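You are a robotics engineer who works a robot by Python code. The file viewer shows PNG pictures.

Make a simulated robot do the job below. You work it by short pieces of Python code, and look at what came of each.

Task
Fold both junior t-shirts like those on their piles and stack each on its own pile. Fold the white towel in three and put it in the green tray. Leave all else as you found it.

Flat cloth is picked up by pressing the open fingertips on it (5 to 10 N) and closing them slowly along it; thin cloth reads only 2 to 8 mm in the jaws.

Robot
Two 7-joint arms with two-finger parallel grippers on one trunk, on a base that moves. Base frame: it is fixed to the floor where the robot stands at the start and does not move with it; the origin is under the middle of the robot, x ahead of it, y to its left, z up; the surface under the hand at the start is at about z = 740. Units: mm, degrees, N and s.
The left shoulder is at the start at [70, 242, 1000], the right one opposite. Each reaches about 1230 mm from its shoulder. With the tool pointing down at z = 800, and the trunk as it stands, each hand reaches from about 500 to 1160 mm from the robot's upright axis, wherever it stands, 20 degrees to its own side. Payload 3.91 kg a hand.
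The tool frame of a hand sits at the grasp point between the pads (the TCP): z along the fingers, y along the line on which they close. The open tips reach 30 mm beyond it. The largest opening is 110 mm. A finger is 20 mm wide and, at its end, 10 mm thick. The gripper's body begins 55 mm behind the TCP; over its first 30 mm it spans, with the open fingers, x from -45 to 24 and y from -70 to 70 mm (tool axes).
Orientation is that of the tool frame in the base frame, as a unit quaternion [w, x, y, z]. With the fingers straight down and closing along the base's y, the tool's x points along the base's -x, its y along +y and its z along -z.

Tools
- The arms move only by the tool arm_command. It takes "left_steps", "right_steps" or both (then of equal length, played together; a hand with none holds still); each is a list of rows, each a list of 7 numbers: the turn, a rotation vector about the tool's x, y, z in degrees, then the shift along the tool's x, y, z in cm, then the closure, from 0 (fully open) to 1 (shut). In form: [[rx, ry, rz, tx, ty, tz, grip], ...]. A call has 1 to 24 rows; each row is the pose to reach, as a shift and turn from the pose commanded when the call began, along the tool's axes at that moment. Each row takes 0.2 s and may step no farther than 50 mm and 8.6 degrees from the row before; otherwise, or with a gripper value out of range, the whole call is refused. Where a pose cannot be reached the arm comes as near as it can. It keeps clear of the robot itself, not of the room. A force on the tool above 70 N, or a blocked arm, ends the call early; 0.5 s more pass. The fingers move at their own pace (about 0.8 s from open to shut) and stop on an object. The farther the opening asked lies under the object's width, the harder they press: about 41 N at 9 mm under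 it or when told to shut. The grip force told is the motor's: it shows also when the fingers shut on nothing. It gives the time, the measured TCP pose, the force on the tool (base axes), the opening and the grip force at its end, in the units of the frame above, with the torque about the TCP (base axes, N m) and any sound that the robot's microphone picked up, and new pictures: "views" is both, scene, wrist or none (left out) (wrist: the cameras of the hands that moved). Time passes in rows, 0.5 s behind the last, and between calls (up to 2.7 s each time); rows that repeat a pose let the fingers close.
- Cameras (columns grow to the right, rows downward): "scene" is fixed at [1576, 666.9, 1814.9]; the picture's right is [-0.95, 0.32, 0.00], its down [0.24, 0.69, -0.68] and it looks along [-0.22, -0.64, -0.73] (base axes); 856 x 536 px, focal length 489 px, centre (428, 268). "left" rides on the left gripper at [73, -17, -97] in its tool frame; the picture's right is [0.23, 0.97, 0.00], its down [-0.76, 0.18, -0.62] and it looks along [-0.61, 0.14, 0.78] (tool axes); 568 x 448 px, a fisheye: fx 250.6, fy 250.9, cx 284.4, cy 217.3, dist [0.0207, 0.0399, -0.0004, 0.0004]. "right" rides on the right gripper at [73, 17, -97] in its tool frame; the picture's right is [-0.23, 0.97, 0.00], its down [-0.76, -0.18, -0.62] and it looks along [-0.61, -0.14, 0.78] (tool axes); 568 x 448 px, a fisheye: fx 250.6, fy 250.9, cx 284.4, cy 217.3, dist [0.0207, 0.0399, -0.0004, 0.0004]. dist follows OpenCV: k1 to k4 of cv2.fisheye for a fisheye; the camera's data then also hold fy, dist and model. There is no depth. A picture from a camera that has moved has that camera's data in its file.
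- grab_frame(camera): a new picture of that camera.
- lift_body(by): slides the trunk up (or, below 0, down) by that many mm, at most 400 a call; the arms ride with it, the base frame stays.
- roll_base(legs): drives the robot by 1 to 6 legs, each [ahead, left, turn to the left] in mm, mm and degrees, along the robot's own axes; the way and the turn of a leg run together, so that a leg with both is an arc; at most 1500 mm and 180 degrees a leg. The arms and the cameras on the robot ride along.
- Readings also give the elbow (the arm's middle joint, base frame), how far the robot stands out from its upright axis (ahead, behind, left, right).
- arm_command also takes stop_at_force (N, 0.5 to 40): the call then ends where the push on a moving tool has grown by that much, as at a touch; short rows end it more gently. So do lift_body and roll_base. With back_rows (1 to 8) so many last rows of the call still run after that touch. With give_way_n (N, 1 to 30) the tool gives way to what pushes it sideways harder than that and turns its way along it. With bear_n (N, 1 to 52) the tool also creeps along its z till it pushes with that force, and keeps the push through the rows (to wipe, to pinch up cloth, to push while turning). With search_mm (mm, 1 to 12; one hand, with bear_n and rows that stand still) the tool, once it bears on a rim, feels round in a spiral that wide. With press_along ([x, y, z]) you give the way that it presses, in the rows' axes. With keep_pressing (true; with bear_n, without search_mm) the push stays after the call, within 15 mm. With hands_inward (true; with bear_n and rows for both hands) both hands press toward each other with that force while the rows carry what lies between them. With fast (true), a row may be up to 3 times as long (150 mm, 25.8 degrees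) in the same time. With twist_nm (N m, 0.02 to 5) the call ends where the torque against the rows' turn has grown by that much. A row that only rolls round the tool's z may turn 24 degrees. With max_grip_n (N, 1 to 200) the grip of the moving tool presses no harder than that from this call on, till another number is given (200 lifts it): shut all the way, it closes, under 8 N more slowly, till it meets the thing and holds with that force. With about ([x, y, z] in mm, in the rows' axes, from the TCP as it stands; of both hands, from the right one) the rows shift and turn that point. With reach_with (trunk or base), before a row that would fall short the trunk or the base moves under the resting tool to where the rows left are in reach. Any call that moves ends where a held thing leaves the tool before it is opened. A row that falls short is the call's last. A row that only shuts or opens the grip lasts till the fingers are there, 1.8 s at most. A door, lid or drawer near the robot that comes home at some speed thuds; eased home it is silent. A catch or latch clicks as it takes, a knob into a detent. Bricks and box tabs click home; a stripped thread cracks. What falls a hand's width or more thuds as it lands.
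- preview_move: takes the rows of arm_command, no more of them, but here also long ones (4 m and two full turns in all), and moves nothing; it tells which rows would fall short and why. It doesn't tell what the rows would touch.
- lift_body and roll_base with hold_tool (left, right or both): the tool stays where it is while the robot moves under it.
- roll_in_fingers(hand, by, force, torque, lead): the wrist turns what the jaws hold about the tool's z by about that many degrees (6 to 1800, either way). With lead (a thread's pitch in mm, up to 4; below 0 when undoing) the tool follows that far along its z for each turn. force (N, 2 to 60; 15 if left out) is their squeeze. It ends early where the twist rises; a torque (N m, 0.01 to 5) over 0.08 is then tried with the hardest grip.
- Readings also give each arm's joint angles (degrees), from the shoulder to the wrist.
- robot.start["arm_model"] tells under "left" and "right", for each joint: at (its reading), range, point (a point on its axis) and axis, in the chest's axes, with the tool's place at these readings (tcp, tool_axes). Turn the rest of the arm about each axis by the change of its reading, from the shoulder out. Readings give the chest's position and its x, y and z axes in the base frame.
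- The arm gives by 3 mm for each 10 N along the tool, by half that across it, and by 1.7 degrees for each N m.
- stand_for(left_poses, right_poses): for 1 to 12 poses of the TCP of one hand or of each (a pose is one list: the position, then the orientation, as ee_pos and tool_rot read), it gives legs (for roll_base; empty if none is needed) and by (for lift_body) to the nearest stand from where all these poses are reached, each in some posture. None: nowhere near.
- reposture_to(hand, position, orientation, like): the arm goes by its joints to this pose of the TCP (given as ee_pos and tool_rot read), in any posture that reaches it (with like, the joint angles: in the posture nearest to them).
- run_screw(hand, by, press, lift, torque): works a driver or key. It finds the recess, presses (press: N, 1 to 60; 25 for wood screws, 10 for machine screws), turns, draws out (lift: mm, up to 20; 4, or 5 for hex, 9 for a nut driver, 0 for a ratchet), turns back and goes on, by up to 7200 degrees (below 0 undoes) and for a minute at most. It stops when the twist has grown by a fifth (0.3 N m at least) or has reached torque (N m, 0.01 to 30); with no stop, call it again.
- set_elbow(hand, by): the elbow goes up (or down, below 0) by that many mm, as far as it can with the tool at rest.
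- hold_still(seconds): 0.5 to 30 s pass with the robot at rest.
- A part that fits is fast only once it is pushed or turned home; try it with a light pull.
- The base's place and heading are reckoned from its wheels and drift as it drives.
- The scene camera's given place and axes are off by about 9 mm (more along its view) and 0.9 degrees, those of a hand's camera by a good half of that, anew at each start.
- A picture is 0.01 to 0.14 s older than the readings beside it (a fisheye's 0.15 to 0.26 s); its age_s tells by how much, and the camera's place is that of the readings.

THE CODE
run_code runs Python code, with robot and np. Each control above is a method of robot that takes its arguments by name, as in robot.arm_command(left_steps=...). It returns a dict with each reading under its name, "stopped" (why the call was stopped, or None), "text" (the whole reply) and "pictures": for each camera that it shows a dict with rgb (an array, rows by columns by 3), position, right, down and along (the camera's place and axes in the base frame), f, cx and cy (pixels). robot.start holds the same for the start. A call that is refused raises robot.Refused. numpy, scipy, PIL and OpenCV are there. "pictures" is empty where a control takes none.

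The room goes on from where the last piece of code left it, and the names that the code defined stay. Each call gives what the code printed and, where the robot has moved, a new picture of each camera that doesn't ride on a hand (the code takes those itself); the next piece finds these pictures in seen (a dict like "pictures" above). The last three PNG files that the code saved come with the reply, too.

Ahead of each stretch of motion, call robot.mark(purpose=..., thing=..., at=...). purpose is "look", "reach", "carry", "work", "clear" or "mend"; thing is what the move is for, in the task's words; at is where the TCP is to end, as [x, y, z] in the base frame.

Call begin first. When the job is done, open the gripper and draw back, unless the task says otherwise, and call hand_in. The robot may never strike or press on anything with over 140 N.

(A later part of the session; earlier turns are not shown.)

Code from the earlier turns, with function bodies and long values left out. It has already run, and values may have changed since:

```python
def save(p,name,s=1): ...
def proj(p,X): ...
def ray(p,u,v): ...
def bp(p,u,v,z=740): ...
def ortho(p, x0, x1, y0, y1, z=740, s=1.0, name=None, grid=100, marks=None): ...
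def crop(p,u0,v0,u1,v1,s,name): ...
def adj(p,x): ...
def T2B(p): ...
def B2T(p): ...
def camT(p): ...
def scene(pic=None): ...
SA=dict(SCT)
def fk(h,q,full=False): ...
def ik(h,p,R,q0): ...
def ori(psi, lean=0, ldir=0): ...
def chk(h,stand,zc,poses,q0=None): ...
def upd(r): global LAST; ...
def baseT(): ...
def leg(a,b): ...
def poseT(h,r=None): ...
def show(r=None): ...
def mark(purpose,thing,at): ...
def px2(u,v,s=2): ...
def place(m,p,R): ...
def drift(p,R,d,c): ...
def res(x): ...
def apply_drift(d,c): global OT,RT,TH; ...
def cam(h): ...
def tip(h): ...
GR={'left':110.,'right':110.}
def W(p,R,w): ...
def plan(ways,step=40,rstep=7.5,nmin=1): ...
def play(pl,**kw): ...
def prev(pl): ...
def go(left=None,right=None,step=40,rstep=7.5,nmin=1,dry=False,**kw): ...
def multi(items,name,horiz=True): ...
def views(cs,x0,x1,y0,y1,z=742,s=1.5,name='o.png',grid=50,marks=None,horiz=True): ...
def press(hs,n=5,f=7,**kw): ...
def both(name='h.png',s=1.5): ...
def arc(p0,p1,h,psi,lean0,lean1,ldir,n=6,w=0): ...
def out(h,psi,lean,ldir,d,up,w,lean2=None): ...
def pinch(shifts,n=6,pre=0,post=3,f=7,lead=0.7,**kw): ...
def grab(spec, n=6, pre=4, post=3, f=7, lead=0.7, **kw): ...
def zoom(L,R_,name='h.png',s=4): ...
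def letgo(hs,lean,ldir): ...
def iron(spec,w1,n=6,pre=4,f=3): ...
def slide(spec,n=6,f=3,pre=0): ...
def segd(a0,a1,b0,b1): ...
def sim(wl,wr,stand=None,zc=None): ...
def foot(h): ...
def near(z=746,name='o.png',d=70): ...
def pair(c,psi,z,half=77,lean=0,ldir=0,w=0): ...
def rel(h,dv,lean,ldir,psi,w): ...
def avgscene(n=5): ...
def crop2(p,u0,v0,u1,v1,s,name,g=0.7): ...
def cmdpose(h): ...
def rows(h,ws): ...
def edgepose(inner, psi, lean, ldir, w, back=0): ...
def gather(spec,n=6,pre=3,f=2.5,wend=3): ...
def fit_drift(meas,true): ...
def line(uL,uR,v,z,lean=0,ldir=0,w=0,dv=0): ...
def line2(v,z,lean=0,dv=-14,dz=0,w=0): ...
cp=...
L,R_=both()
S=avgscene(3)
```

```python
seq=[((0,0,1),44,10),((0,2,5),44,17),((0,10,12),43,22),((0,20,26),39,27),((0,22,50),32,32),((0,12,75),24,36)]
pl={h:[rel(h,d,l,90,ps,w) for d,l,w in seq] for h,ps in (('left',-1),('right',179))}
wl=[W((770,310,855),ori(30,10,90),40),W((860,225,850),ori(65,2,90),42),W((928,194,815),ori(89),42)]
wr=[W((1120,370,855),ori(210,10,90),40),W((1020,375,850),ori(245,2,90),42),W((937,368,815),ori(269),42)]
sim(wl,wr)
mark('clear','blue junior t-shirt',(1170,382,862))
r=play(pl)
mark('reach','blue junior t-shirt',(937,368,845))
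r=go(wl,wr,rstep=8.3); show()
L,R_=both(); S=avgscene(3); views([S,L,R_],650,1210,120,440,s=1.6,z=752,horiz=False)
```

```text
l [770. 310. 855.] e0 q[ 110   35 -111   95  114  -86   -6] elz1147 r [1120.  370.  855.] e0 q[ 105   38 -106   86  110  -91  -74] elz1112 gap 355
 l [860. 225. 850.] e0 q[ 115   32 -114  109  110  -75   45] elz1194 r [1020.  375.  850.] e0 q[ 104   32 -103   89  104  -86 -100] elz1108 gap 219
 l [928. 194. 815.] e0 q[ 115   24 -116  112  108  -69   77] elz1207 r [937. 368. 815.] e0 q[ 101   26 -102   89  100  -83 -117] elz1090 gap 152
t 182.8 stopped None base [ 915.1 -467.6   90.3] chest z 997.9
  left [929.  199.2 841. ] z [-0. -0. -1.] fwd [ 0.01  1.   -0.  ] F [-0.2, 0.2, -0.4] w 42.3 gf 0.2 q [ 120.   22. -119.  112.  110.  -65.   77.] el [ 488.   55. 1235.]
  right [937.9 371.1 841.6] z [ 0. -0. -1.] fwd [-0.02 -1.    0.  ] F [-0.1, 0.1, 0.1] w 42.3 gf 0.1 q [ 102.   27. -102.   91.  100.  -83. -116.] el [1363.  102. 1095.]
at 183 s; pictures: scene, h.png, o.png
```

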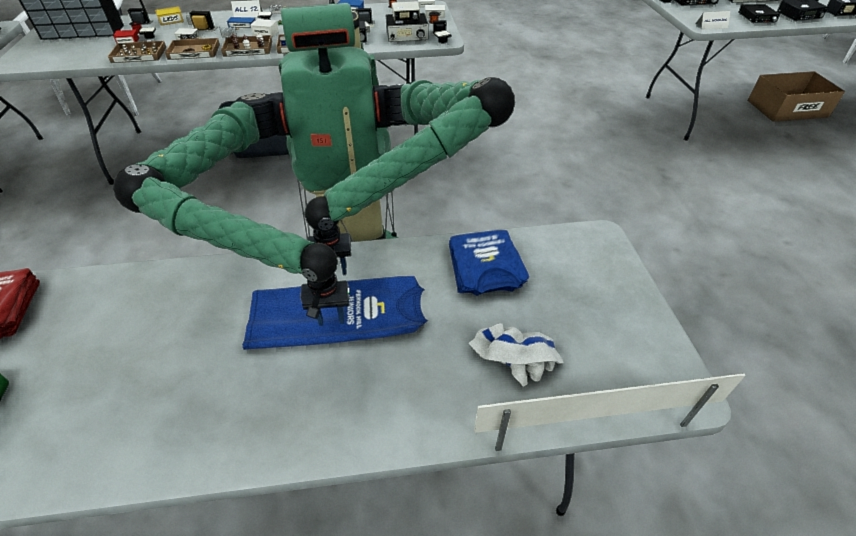

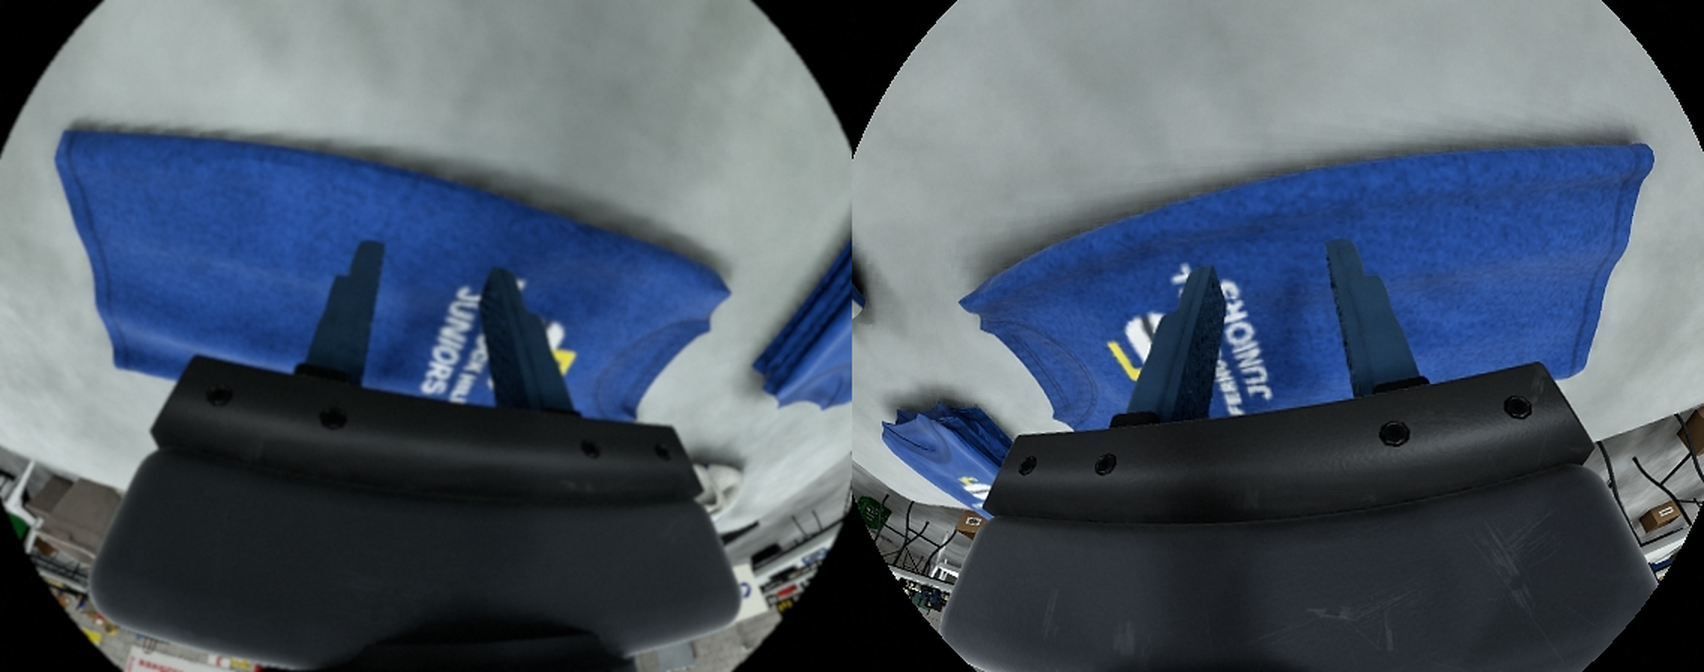

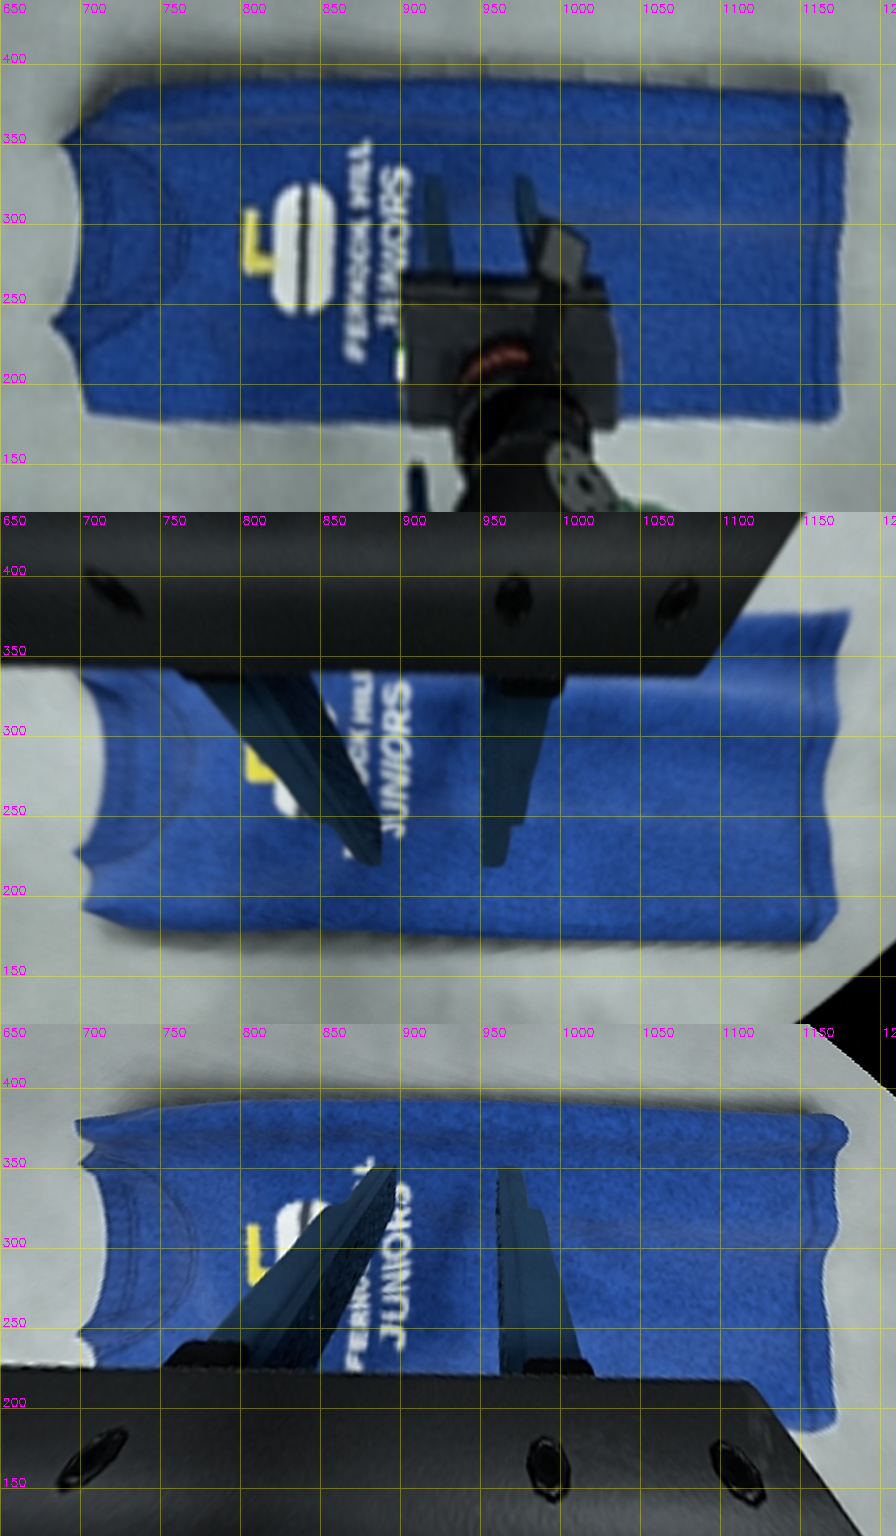

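```python
mark('reach','blue junior t-shirt',(935,377,778))
r=go(left=[W((930,194,780),ori(89),40),W((930,193,749),ori(89),40)],right=[W((935,375,780),ori(269),40),W((935,376,749),ori(269),40)],step=25); show()
near(747,'o0.png')
def grab2(spec,n=5,pre=3,f=7):
    st={}
    for h,sv in spec.items():
        p,R=poseT(h); w0=GR[h]
        o=[[0,0,0,0,0,0,1-w0/110]]*pre
        for i in range(1,n+2):
            a=min(i/n,1); d=R.T@np.array([sv[0],sv[1],0.])*i/(n+1)/10
            o.append([0,0,0,float(d[0]),float(d[1]),float(d[2]),float(1-w0*(1-a)/110)])
        st[h+'_steps']=o
    r=upd(robot.arm_command(**st,bear_n=f))
    for h in spec: GR[h]=0.
    return r
mark('work','blue junior t-shirt',(935,376,774))
r=grab2({'left':(0,0),'right':(0,0)},n=5); show(); print(tip('left'),tip('right'))
L,R_=cam('left'),cam('right'); zoom(L,R_); S=scene(); views([S],650,1210,120,440,s=1.6,z=752)
```

```text
t 184.0 stopped None base [ 915.1 -467.6   90.3] chest z 998.3
  left [930.2 191.6 779.6] z [-0.    0.01 -1.  ] fwd [0.02 1.   0.01] F [0.3, 0.0, 0.7] w 39.2 gf 0.1 q [ 116.   21. -122.  114.  105.  -61.   80.] el [ 501.   72. 1210.]
  right [935.1 375.5 779.3] z [ 0. -0. -1.] fwd [-0.02 -1.    0.  ] F [-0.1, -0.2, 0.6] w 39.2 gf 0.1 q [  98.   26. -104.   90.   97.  -80. -116.] el [1357.  110. 1062.]
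t 191.8 stopped None base [ 915.1 -467.6   90.3] chest z 998.3
  left [930.3 192.4 774.6] z [-0.    0.01 -1.  ] fwd [0.02 1.   0.01] F [0.8, -1.0, 8.7] w 8.8 gf 9.7 q [ 116.   21. -122.  113.  104.  -61.   80.] el [ 501.   74. 1205.]
  right [934.3 375.5 774.4] z [-0.  0. -1.] fwd [-0.02 -1.   -0.  ] F [-0.3, -0.5, 6.5] w 7.3 gf 3.8 q [  98.   26. -104.   90.   96.  -79. -116.] el [1356.  111. 1057.]
[930.17439102 192.64570681 744.60102063] [934.22907746 375.57730555 744.40005996]
at 192 s; pictures: scene, o0.png, h.png, o.png
```

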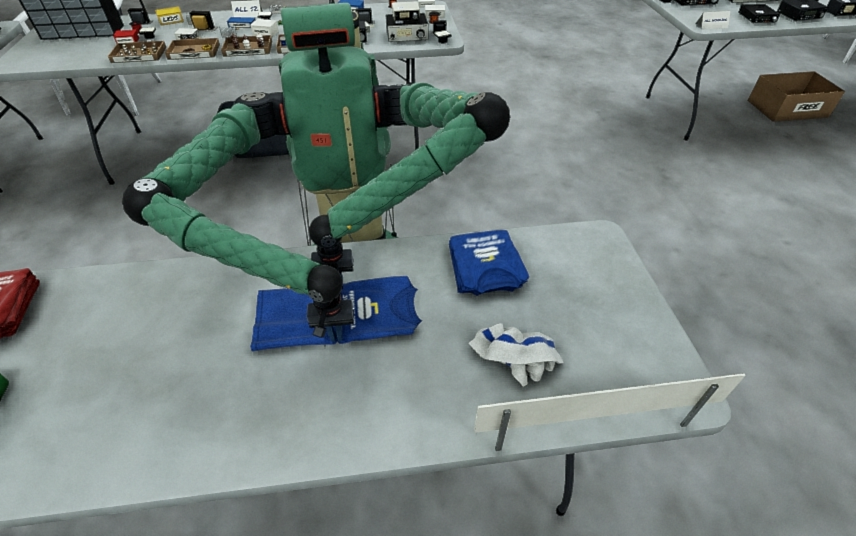

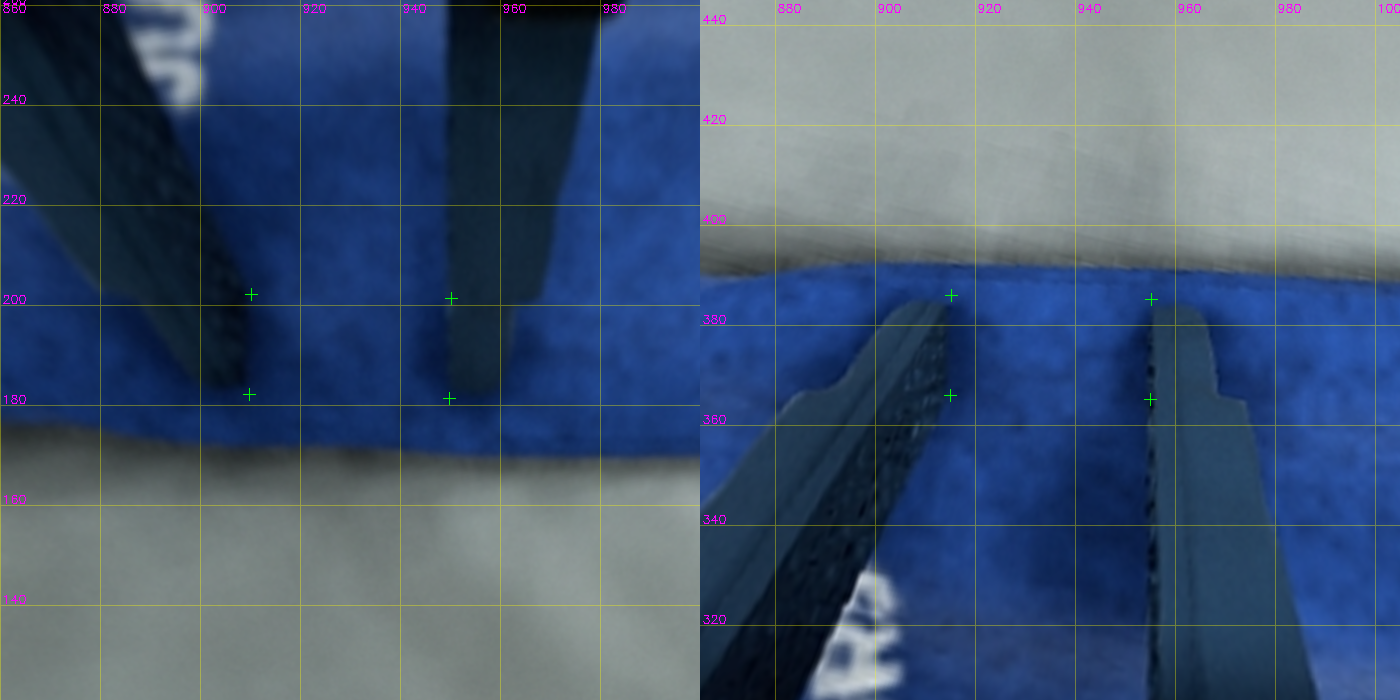

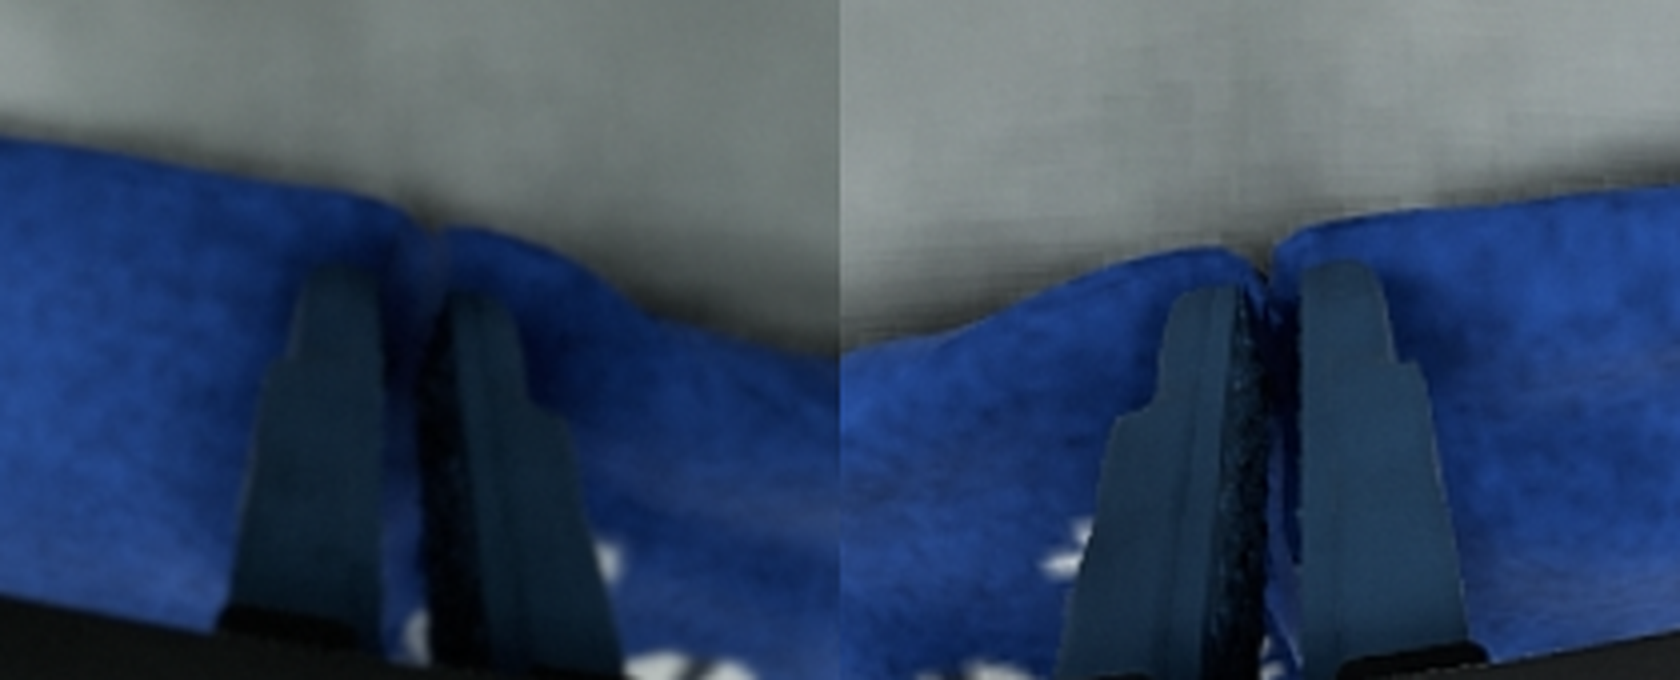

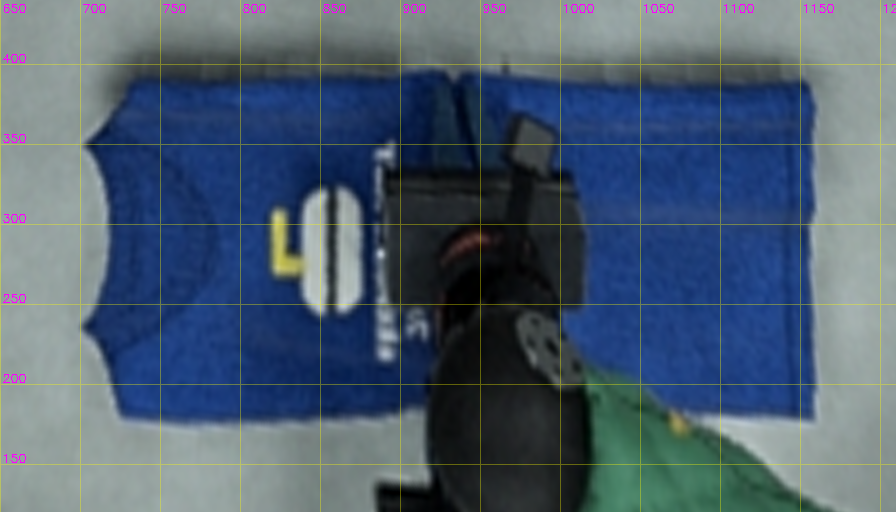

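```python
c0=(tip('left')+tip('right'))/2; hf=np.linalg.norm(tip('left')-tip('right'))/2; print(c0,hf)
cp=[pair((932,284),88.8,790,hf),pair((932,284),88.8,890,hf+1),pair((932,288),87,985,hf+1),pair((928,320),62,1045,hf+1),pair((922,370),30,1055,hf+1),pair((915,410),2,1055,hf+1)]
wl,wr=[a for a,b in cp],[b for a,b in cp]
go(wl,wr,step=28,rstep=6,dry=True)
mark('carry','blue junior t-shirt',(1007,413,1085))
r=go(wl,wr,step=28,rstep=6); show()
L,R_=both(); S=avgscene(3); crop2(S,230,170,450,370,5,'c1.png',0.7)
```

```text
[932.20173424 284.11150618 744.5005403 ] 91.48831986435731
23 rows; every row is in reach
t 197.9 stopped None base [ 915.2 -467.6   90.3] chest z 997.6
  left [ 820.9  405.8 1083.7] z [ 0. -0. -1.] fwd [1.   0.04 0.  ] F [0.1, 0.1, -0.6] w 5.2 gf 41.0 q [ 116.   26. -100.   79.  113.  -96.  -37.] el [ 459.   52. 1216.]
  right [1007.1  412.7 1084.2] z [ 0. -0. -1.] fwd [-1.   -0.03 -0.  ] F [-0.4, 0.0, 0.3] w 3.8 gf 40.5 q [ 118.   27. -104.   79.  114.  -95.  -42.] el [1366.   55. 1226.]
at 199 s; pictures: scene, h.png, c1.png
```

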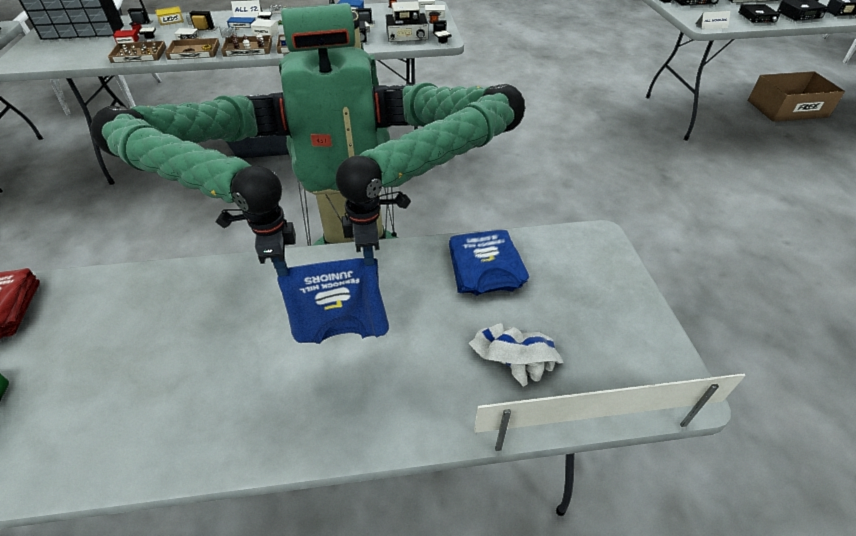

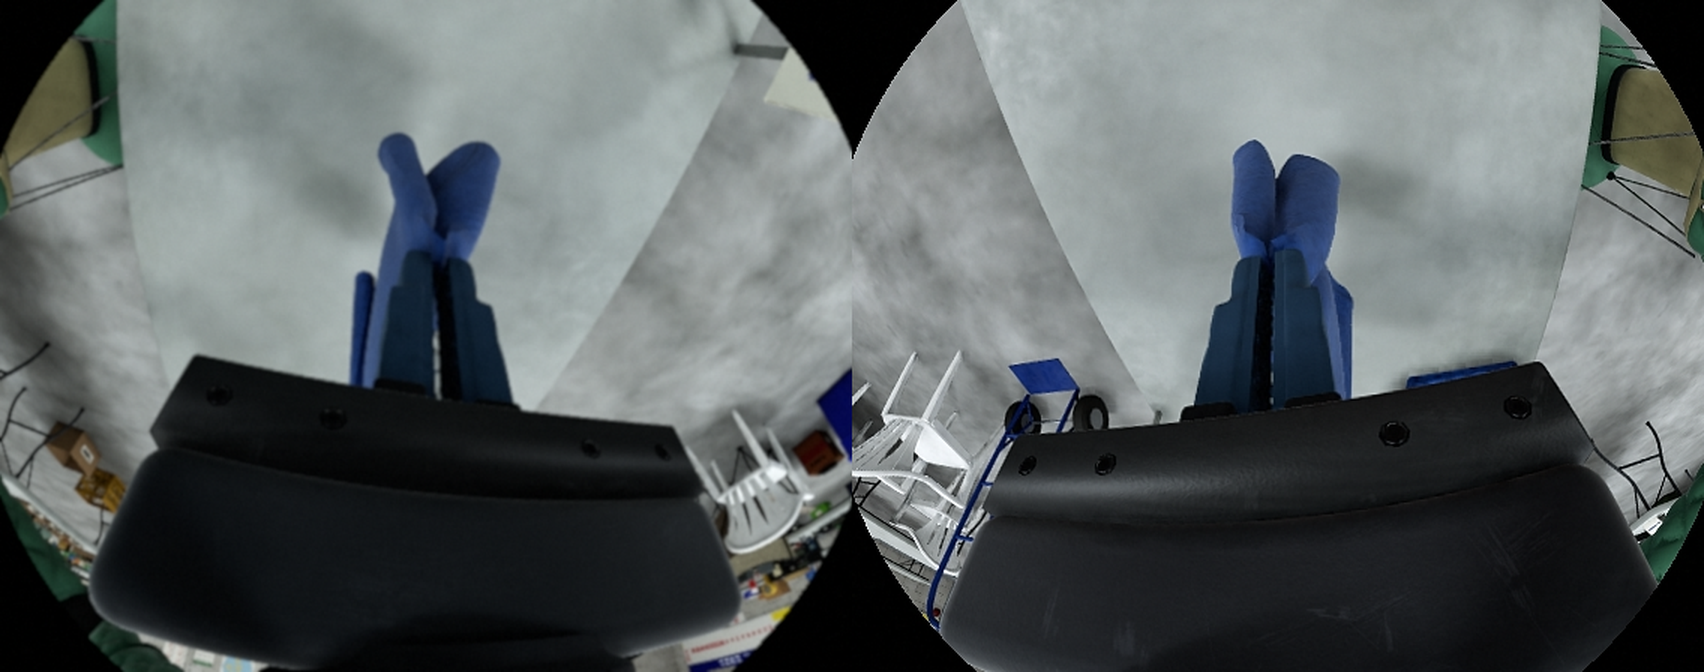

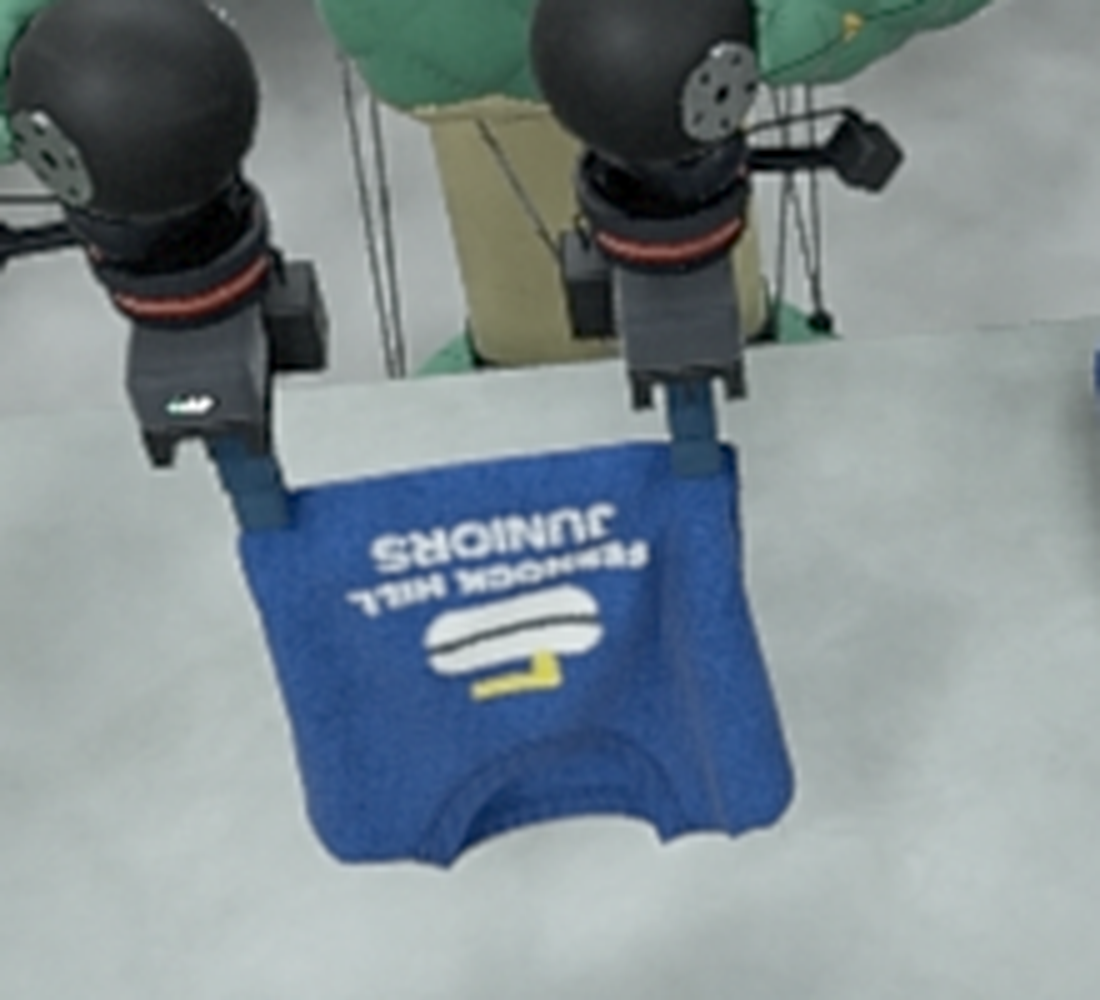

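```python
def tri(obs):
    A=np.zeros((3,3)); b=np.zeros(3)
    for c,(u,v) in obs:
        d=ray(c,u,v); M=np.eye(3)-np.outer(d,d); A+=M; b+=M@c['position']
    X=np.linalg.solve(A,b); return X.round(),[round(float(np.linalg.norm(np.cross(X-c['position'],ray(c,*uv)))),1) for c,uv in obs]
print('left collar half',tri([(L,(482/1.5,143/1.5)),(S,(389,328))]))
print('right collar half',tri([(R_,((1253-852)/1.5,141/1.5)),(S,(292,335))]))
for z in (830,860): print(z,'hem',bp(L,398/1.5,133/1.5,z).round(),bp(R_,(1305-852)/1.5,155/1.5,z).round())
for uv in ((319.5,343.5),(363.5,338.5),(377,337),(298,342)): print([bp(S,*uv,z).round() for z in (825,845)])
ortho(SA,330,620,0,330,z=785,s=3,name='o.png',grid=20)
```

```text
left collar half (array([794., 444., 860.]), [0.7, 0.7])
right collar half (array([1027.,  429.,  854.]), [0.5, 0.5])
830 hem [811. 373. 830.] [1001.  387.  830.]
860 hem [806. 374. 860.] [1008.  388.  860.]
[array([966., 442., 825.]), array([963., 457., 845.])]
[array([858., 442., 825.]), array([857., 456., 845.])]
[array([825., 442., 825.]), array([824., 456., 845.])]
[array([1019.,  431.,  825.]), array([1014.,  445.,  845.])]
at 199 s; pictures: o.png
```

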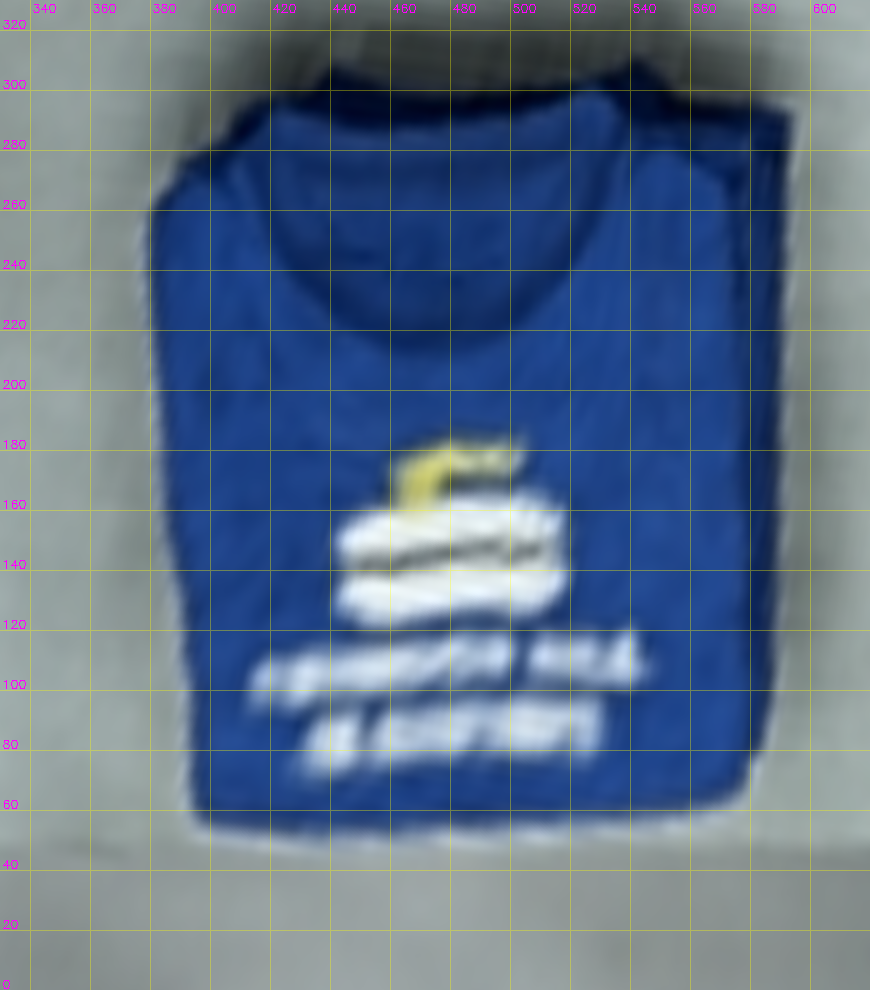

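```python
mark('carry','blue junior t-shirt',(565,325,1085))
r=upd(robot.roll_base(legs=[leg(baseT(),(482,-555,91))])); show()
L,R_=both(); S=avgscene(3); views([L,R_,SA],300,640,0,560,s=1.6,z=785)
```

```text
t 201.9 stopped None base [ 483.6 -558.8   91.7] chest z 997.6
  left [ 377.1  314.2 1083.7] z [ 0. -0. -1.] fwd [1.   0.05 0.  ] F [0.1, -0.1, -0.6] w 5.2 gf 40.8 q [ 116.   26. -100.   78.  113.  -96.  -37.] el [  20.  -47. 1216.]
  right [ 563.5  324.  1083.4] z [ 0. -0. -1.] fwd [-1.   -0.05 -0.  ] F [0.1, 0.0, -0.4] w 3.8 gf 39.8 q [ 118.   27. -104.   78.  114.  -95.  -42.] el [ 927.  -28. 1225.]
at 203 s; pictures: scene, h.png, o.png
```

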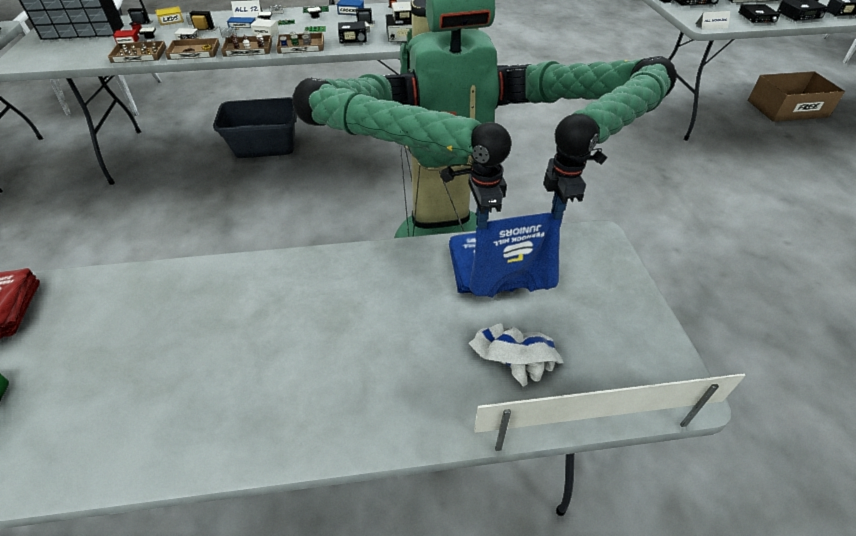

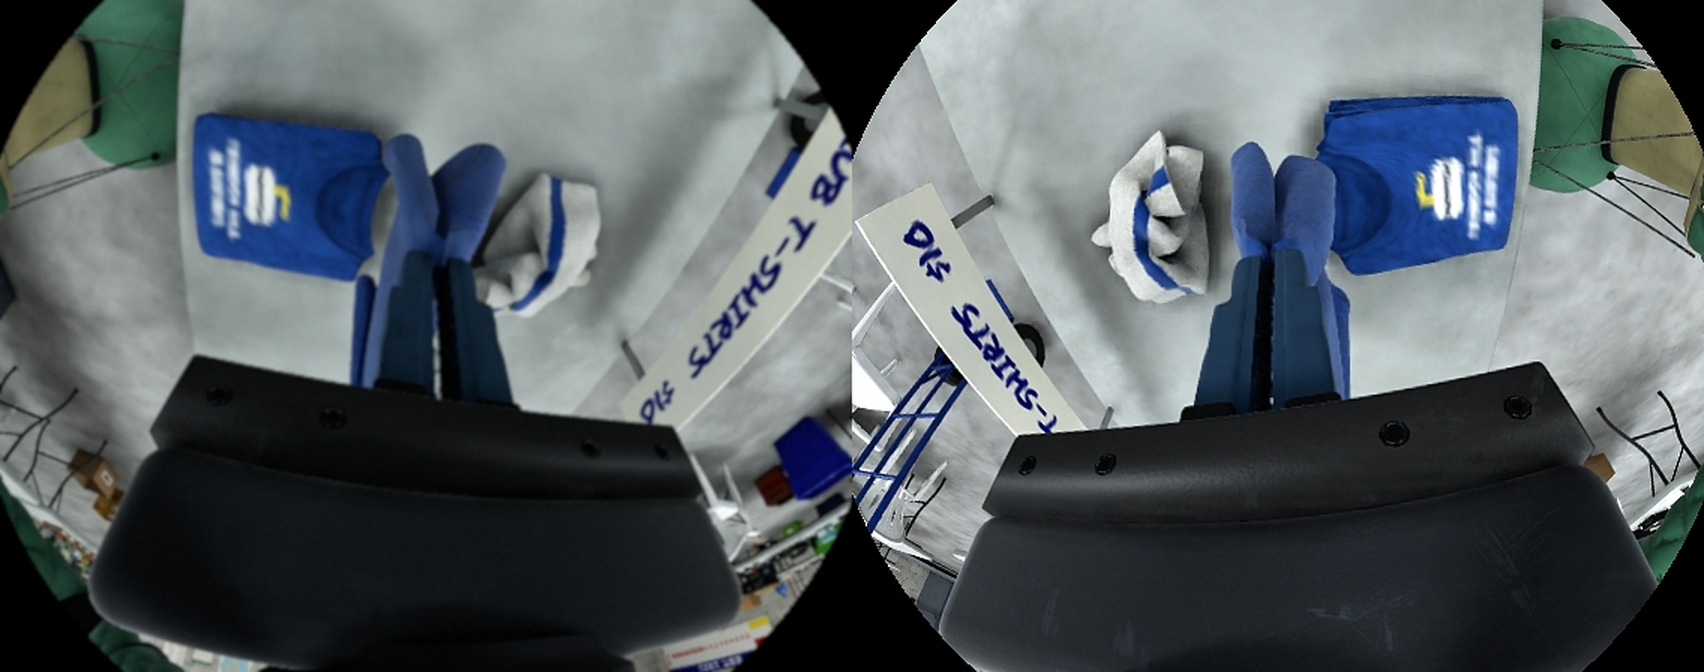

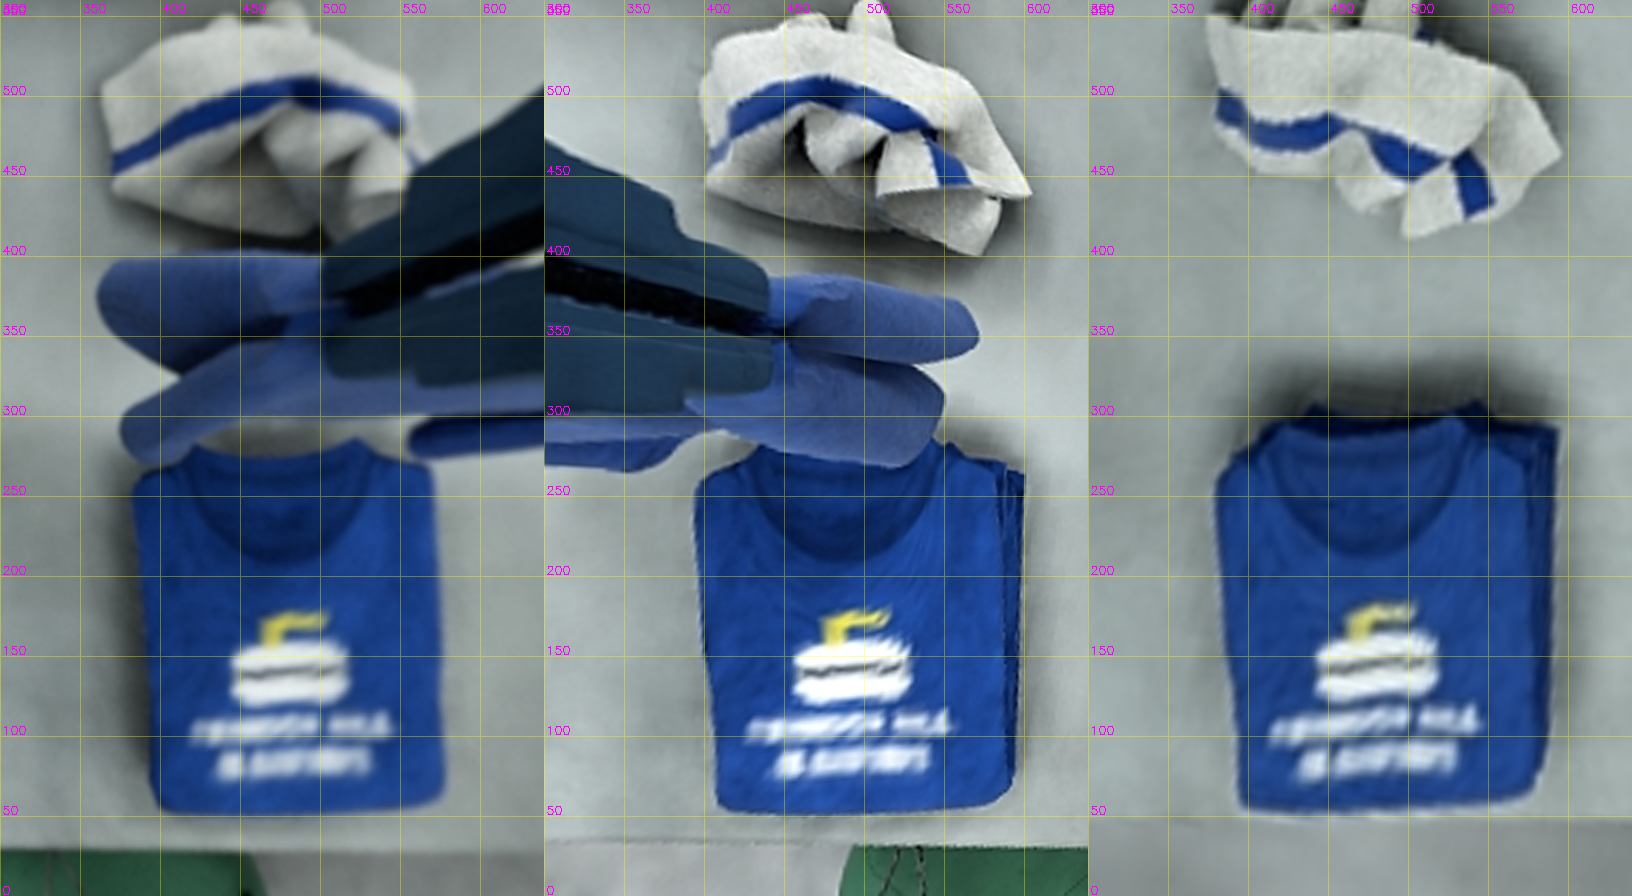

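```python
apply_drift([-10,-3,0],(480,140))
hf2=hf+1.5
cp=[pair((464,338),3,1020,hf2),pair((466,339),3,984,hf2),pair((468,298),3,975,hf2,5,-90),pair((471,245),3,958,hf2,11,-90),pair((474,190),3,925,hf2,19,-90),pair((477,135),3,878,hf2,28,-90),pair((479,88),3,830,hf2,36,-90),pair((481,60),3,798,hf2,42,-90)]
wl,wr=[a for a,b in cp],[b for a,b in cp]
go(wl,wr,step=22,dry=True)
mark('carry','blue junior t-shirt',(574,45,820))
r=go(wl,wr,step=22); show()
L,R_=both(); S=avgscene(3); views([S,SA],300,640,0,360,s=2.2,z=795)
```

```text
21 rows; every row is in reach
t 208.6 stopped None base [ 473.9 -561.7   91.7] chest z 998.1
  left [387.2  34.8 819.4] z [ 0.    0.67 -0.75] fwd [1.   0.04 0.04] F [0.0, 0.2, 0.1] w 4.9 gf 40.7 q [ 110.   37. -115.  140.   48.  -80.   22.] el [ -84.  -75. 1136.]
  right [574.2  45.8 819.9] z [-0.    0.67 -0.74] fwd [-1.   -0.04 -0.03] F [-0.4, 0.0, 0.3] w 3.5 gf 39.1 q [ 112.   42. -119.  141.   47.  -79.   16.] el [1043.  -74. 1143.]
at 209 s; pictures: scene, h.png, o.png
```

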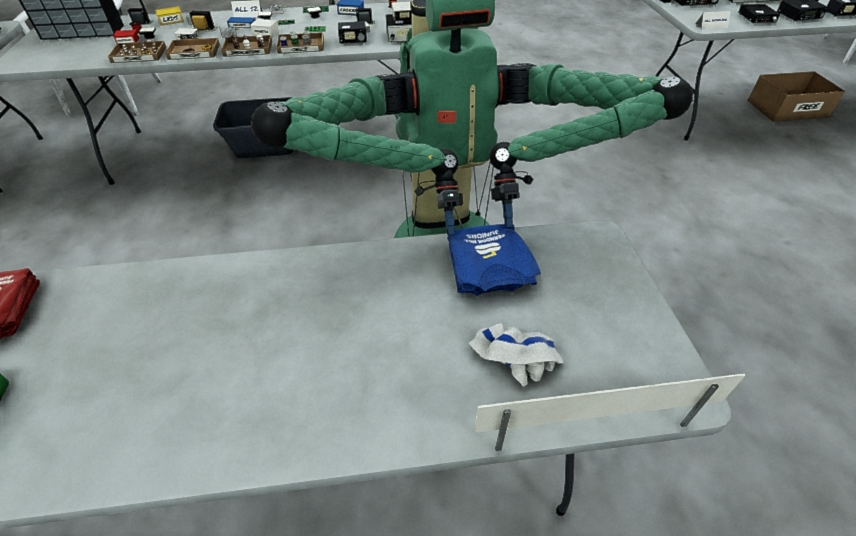

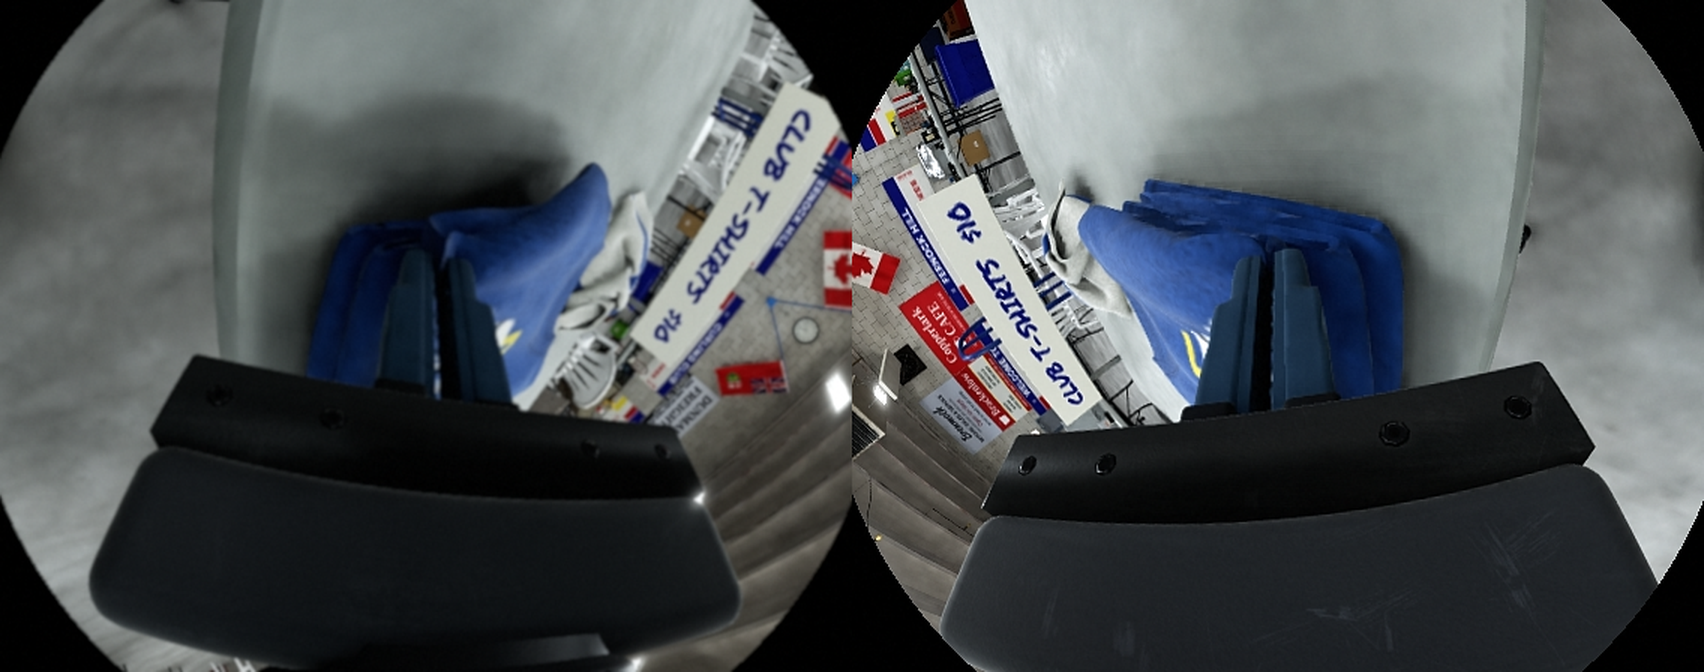

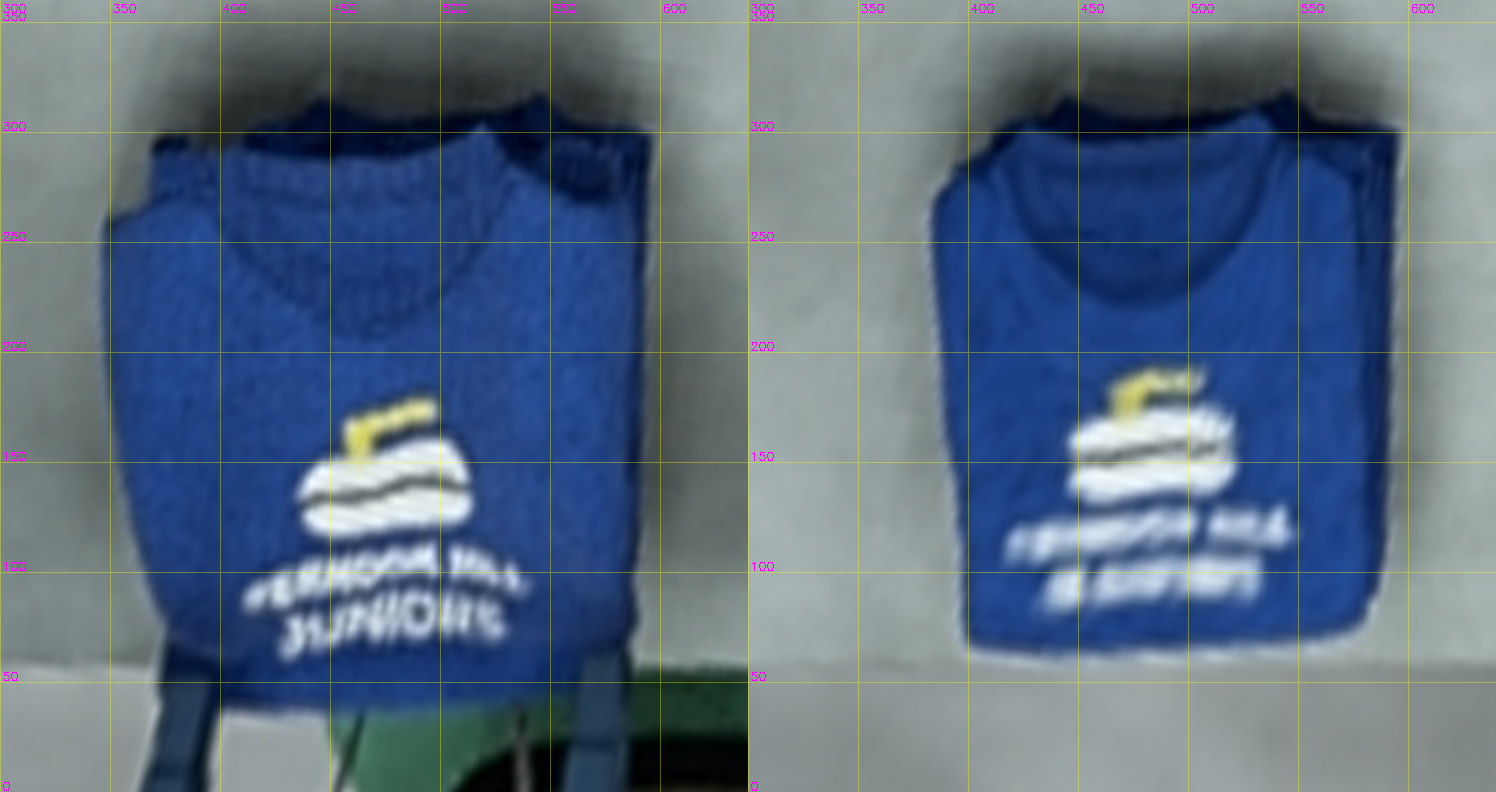

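```python
seq=[((0,0,0),42,11),((0,-1,3),42,18),((0,-8,10),41,23),((0,-18,22),38,27),((0,-26,46),31,30),((0,-20,76),24,33),((0,5,104),17,36),((0,42,125),10,40),((0,85,135),3,42)]
pl={'left':[W(tip('left')+d+np.array([-max(0,i-4)*6,0,0]),ori(3+max(0,i-4)*3,l,-90),w) for i,(d,l,w) in enumerate(seq)],
    'right':[W(tip('right')+d+np.array([max(0,i-4)*6,0,0]),ori(183,l,-90),w) for i,(d,l,w) in enumerate(seq)]}
mark('clear','blue junior t-shirt',(598,150,962))
r=play(pl); show()
L,R_=both(); S=avgscene(3); views([L,R_,S],300,640,0,340,s=1.6,z=795)
```

```text
t 211.7 stopped None base [ 473.9 -561.7   91.7] chest z 997.7
  left [363.5 137.8 962.8] z [ 0.    0.06 -1.  ] fwd [0.97 0.26 0.02] F [-0.1, 0.1, -0.4] w 40.2 gf 0.1 q [ 116.   38. -104.  112.  106.  -84.   -6.] el [ -88.  -98. 1187.]
  right [596.6 149.8 961.1] z [ 0.    0.06 -1.  ] fwd [-1.   -0.05 -0.01] F [-0.1, -0.5, 0.5] w 40.6 gf 0.0 q [ 119.   42. -108.  112.  107.  -83.  -25.] el [1043.  -95. 1193.]
at 212 s; pictures: scene, h.png, o.png
```

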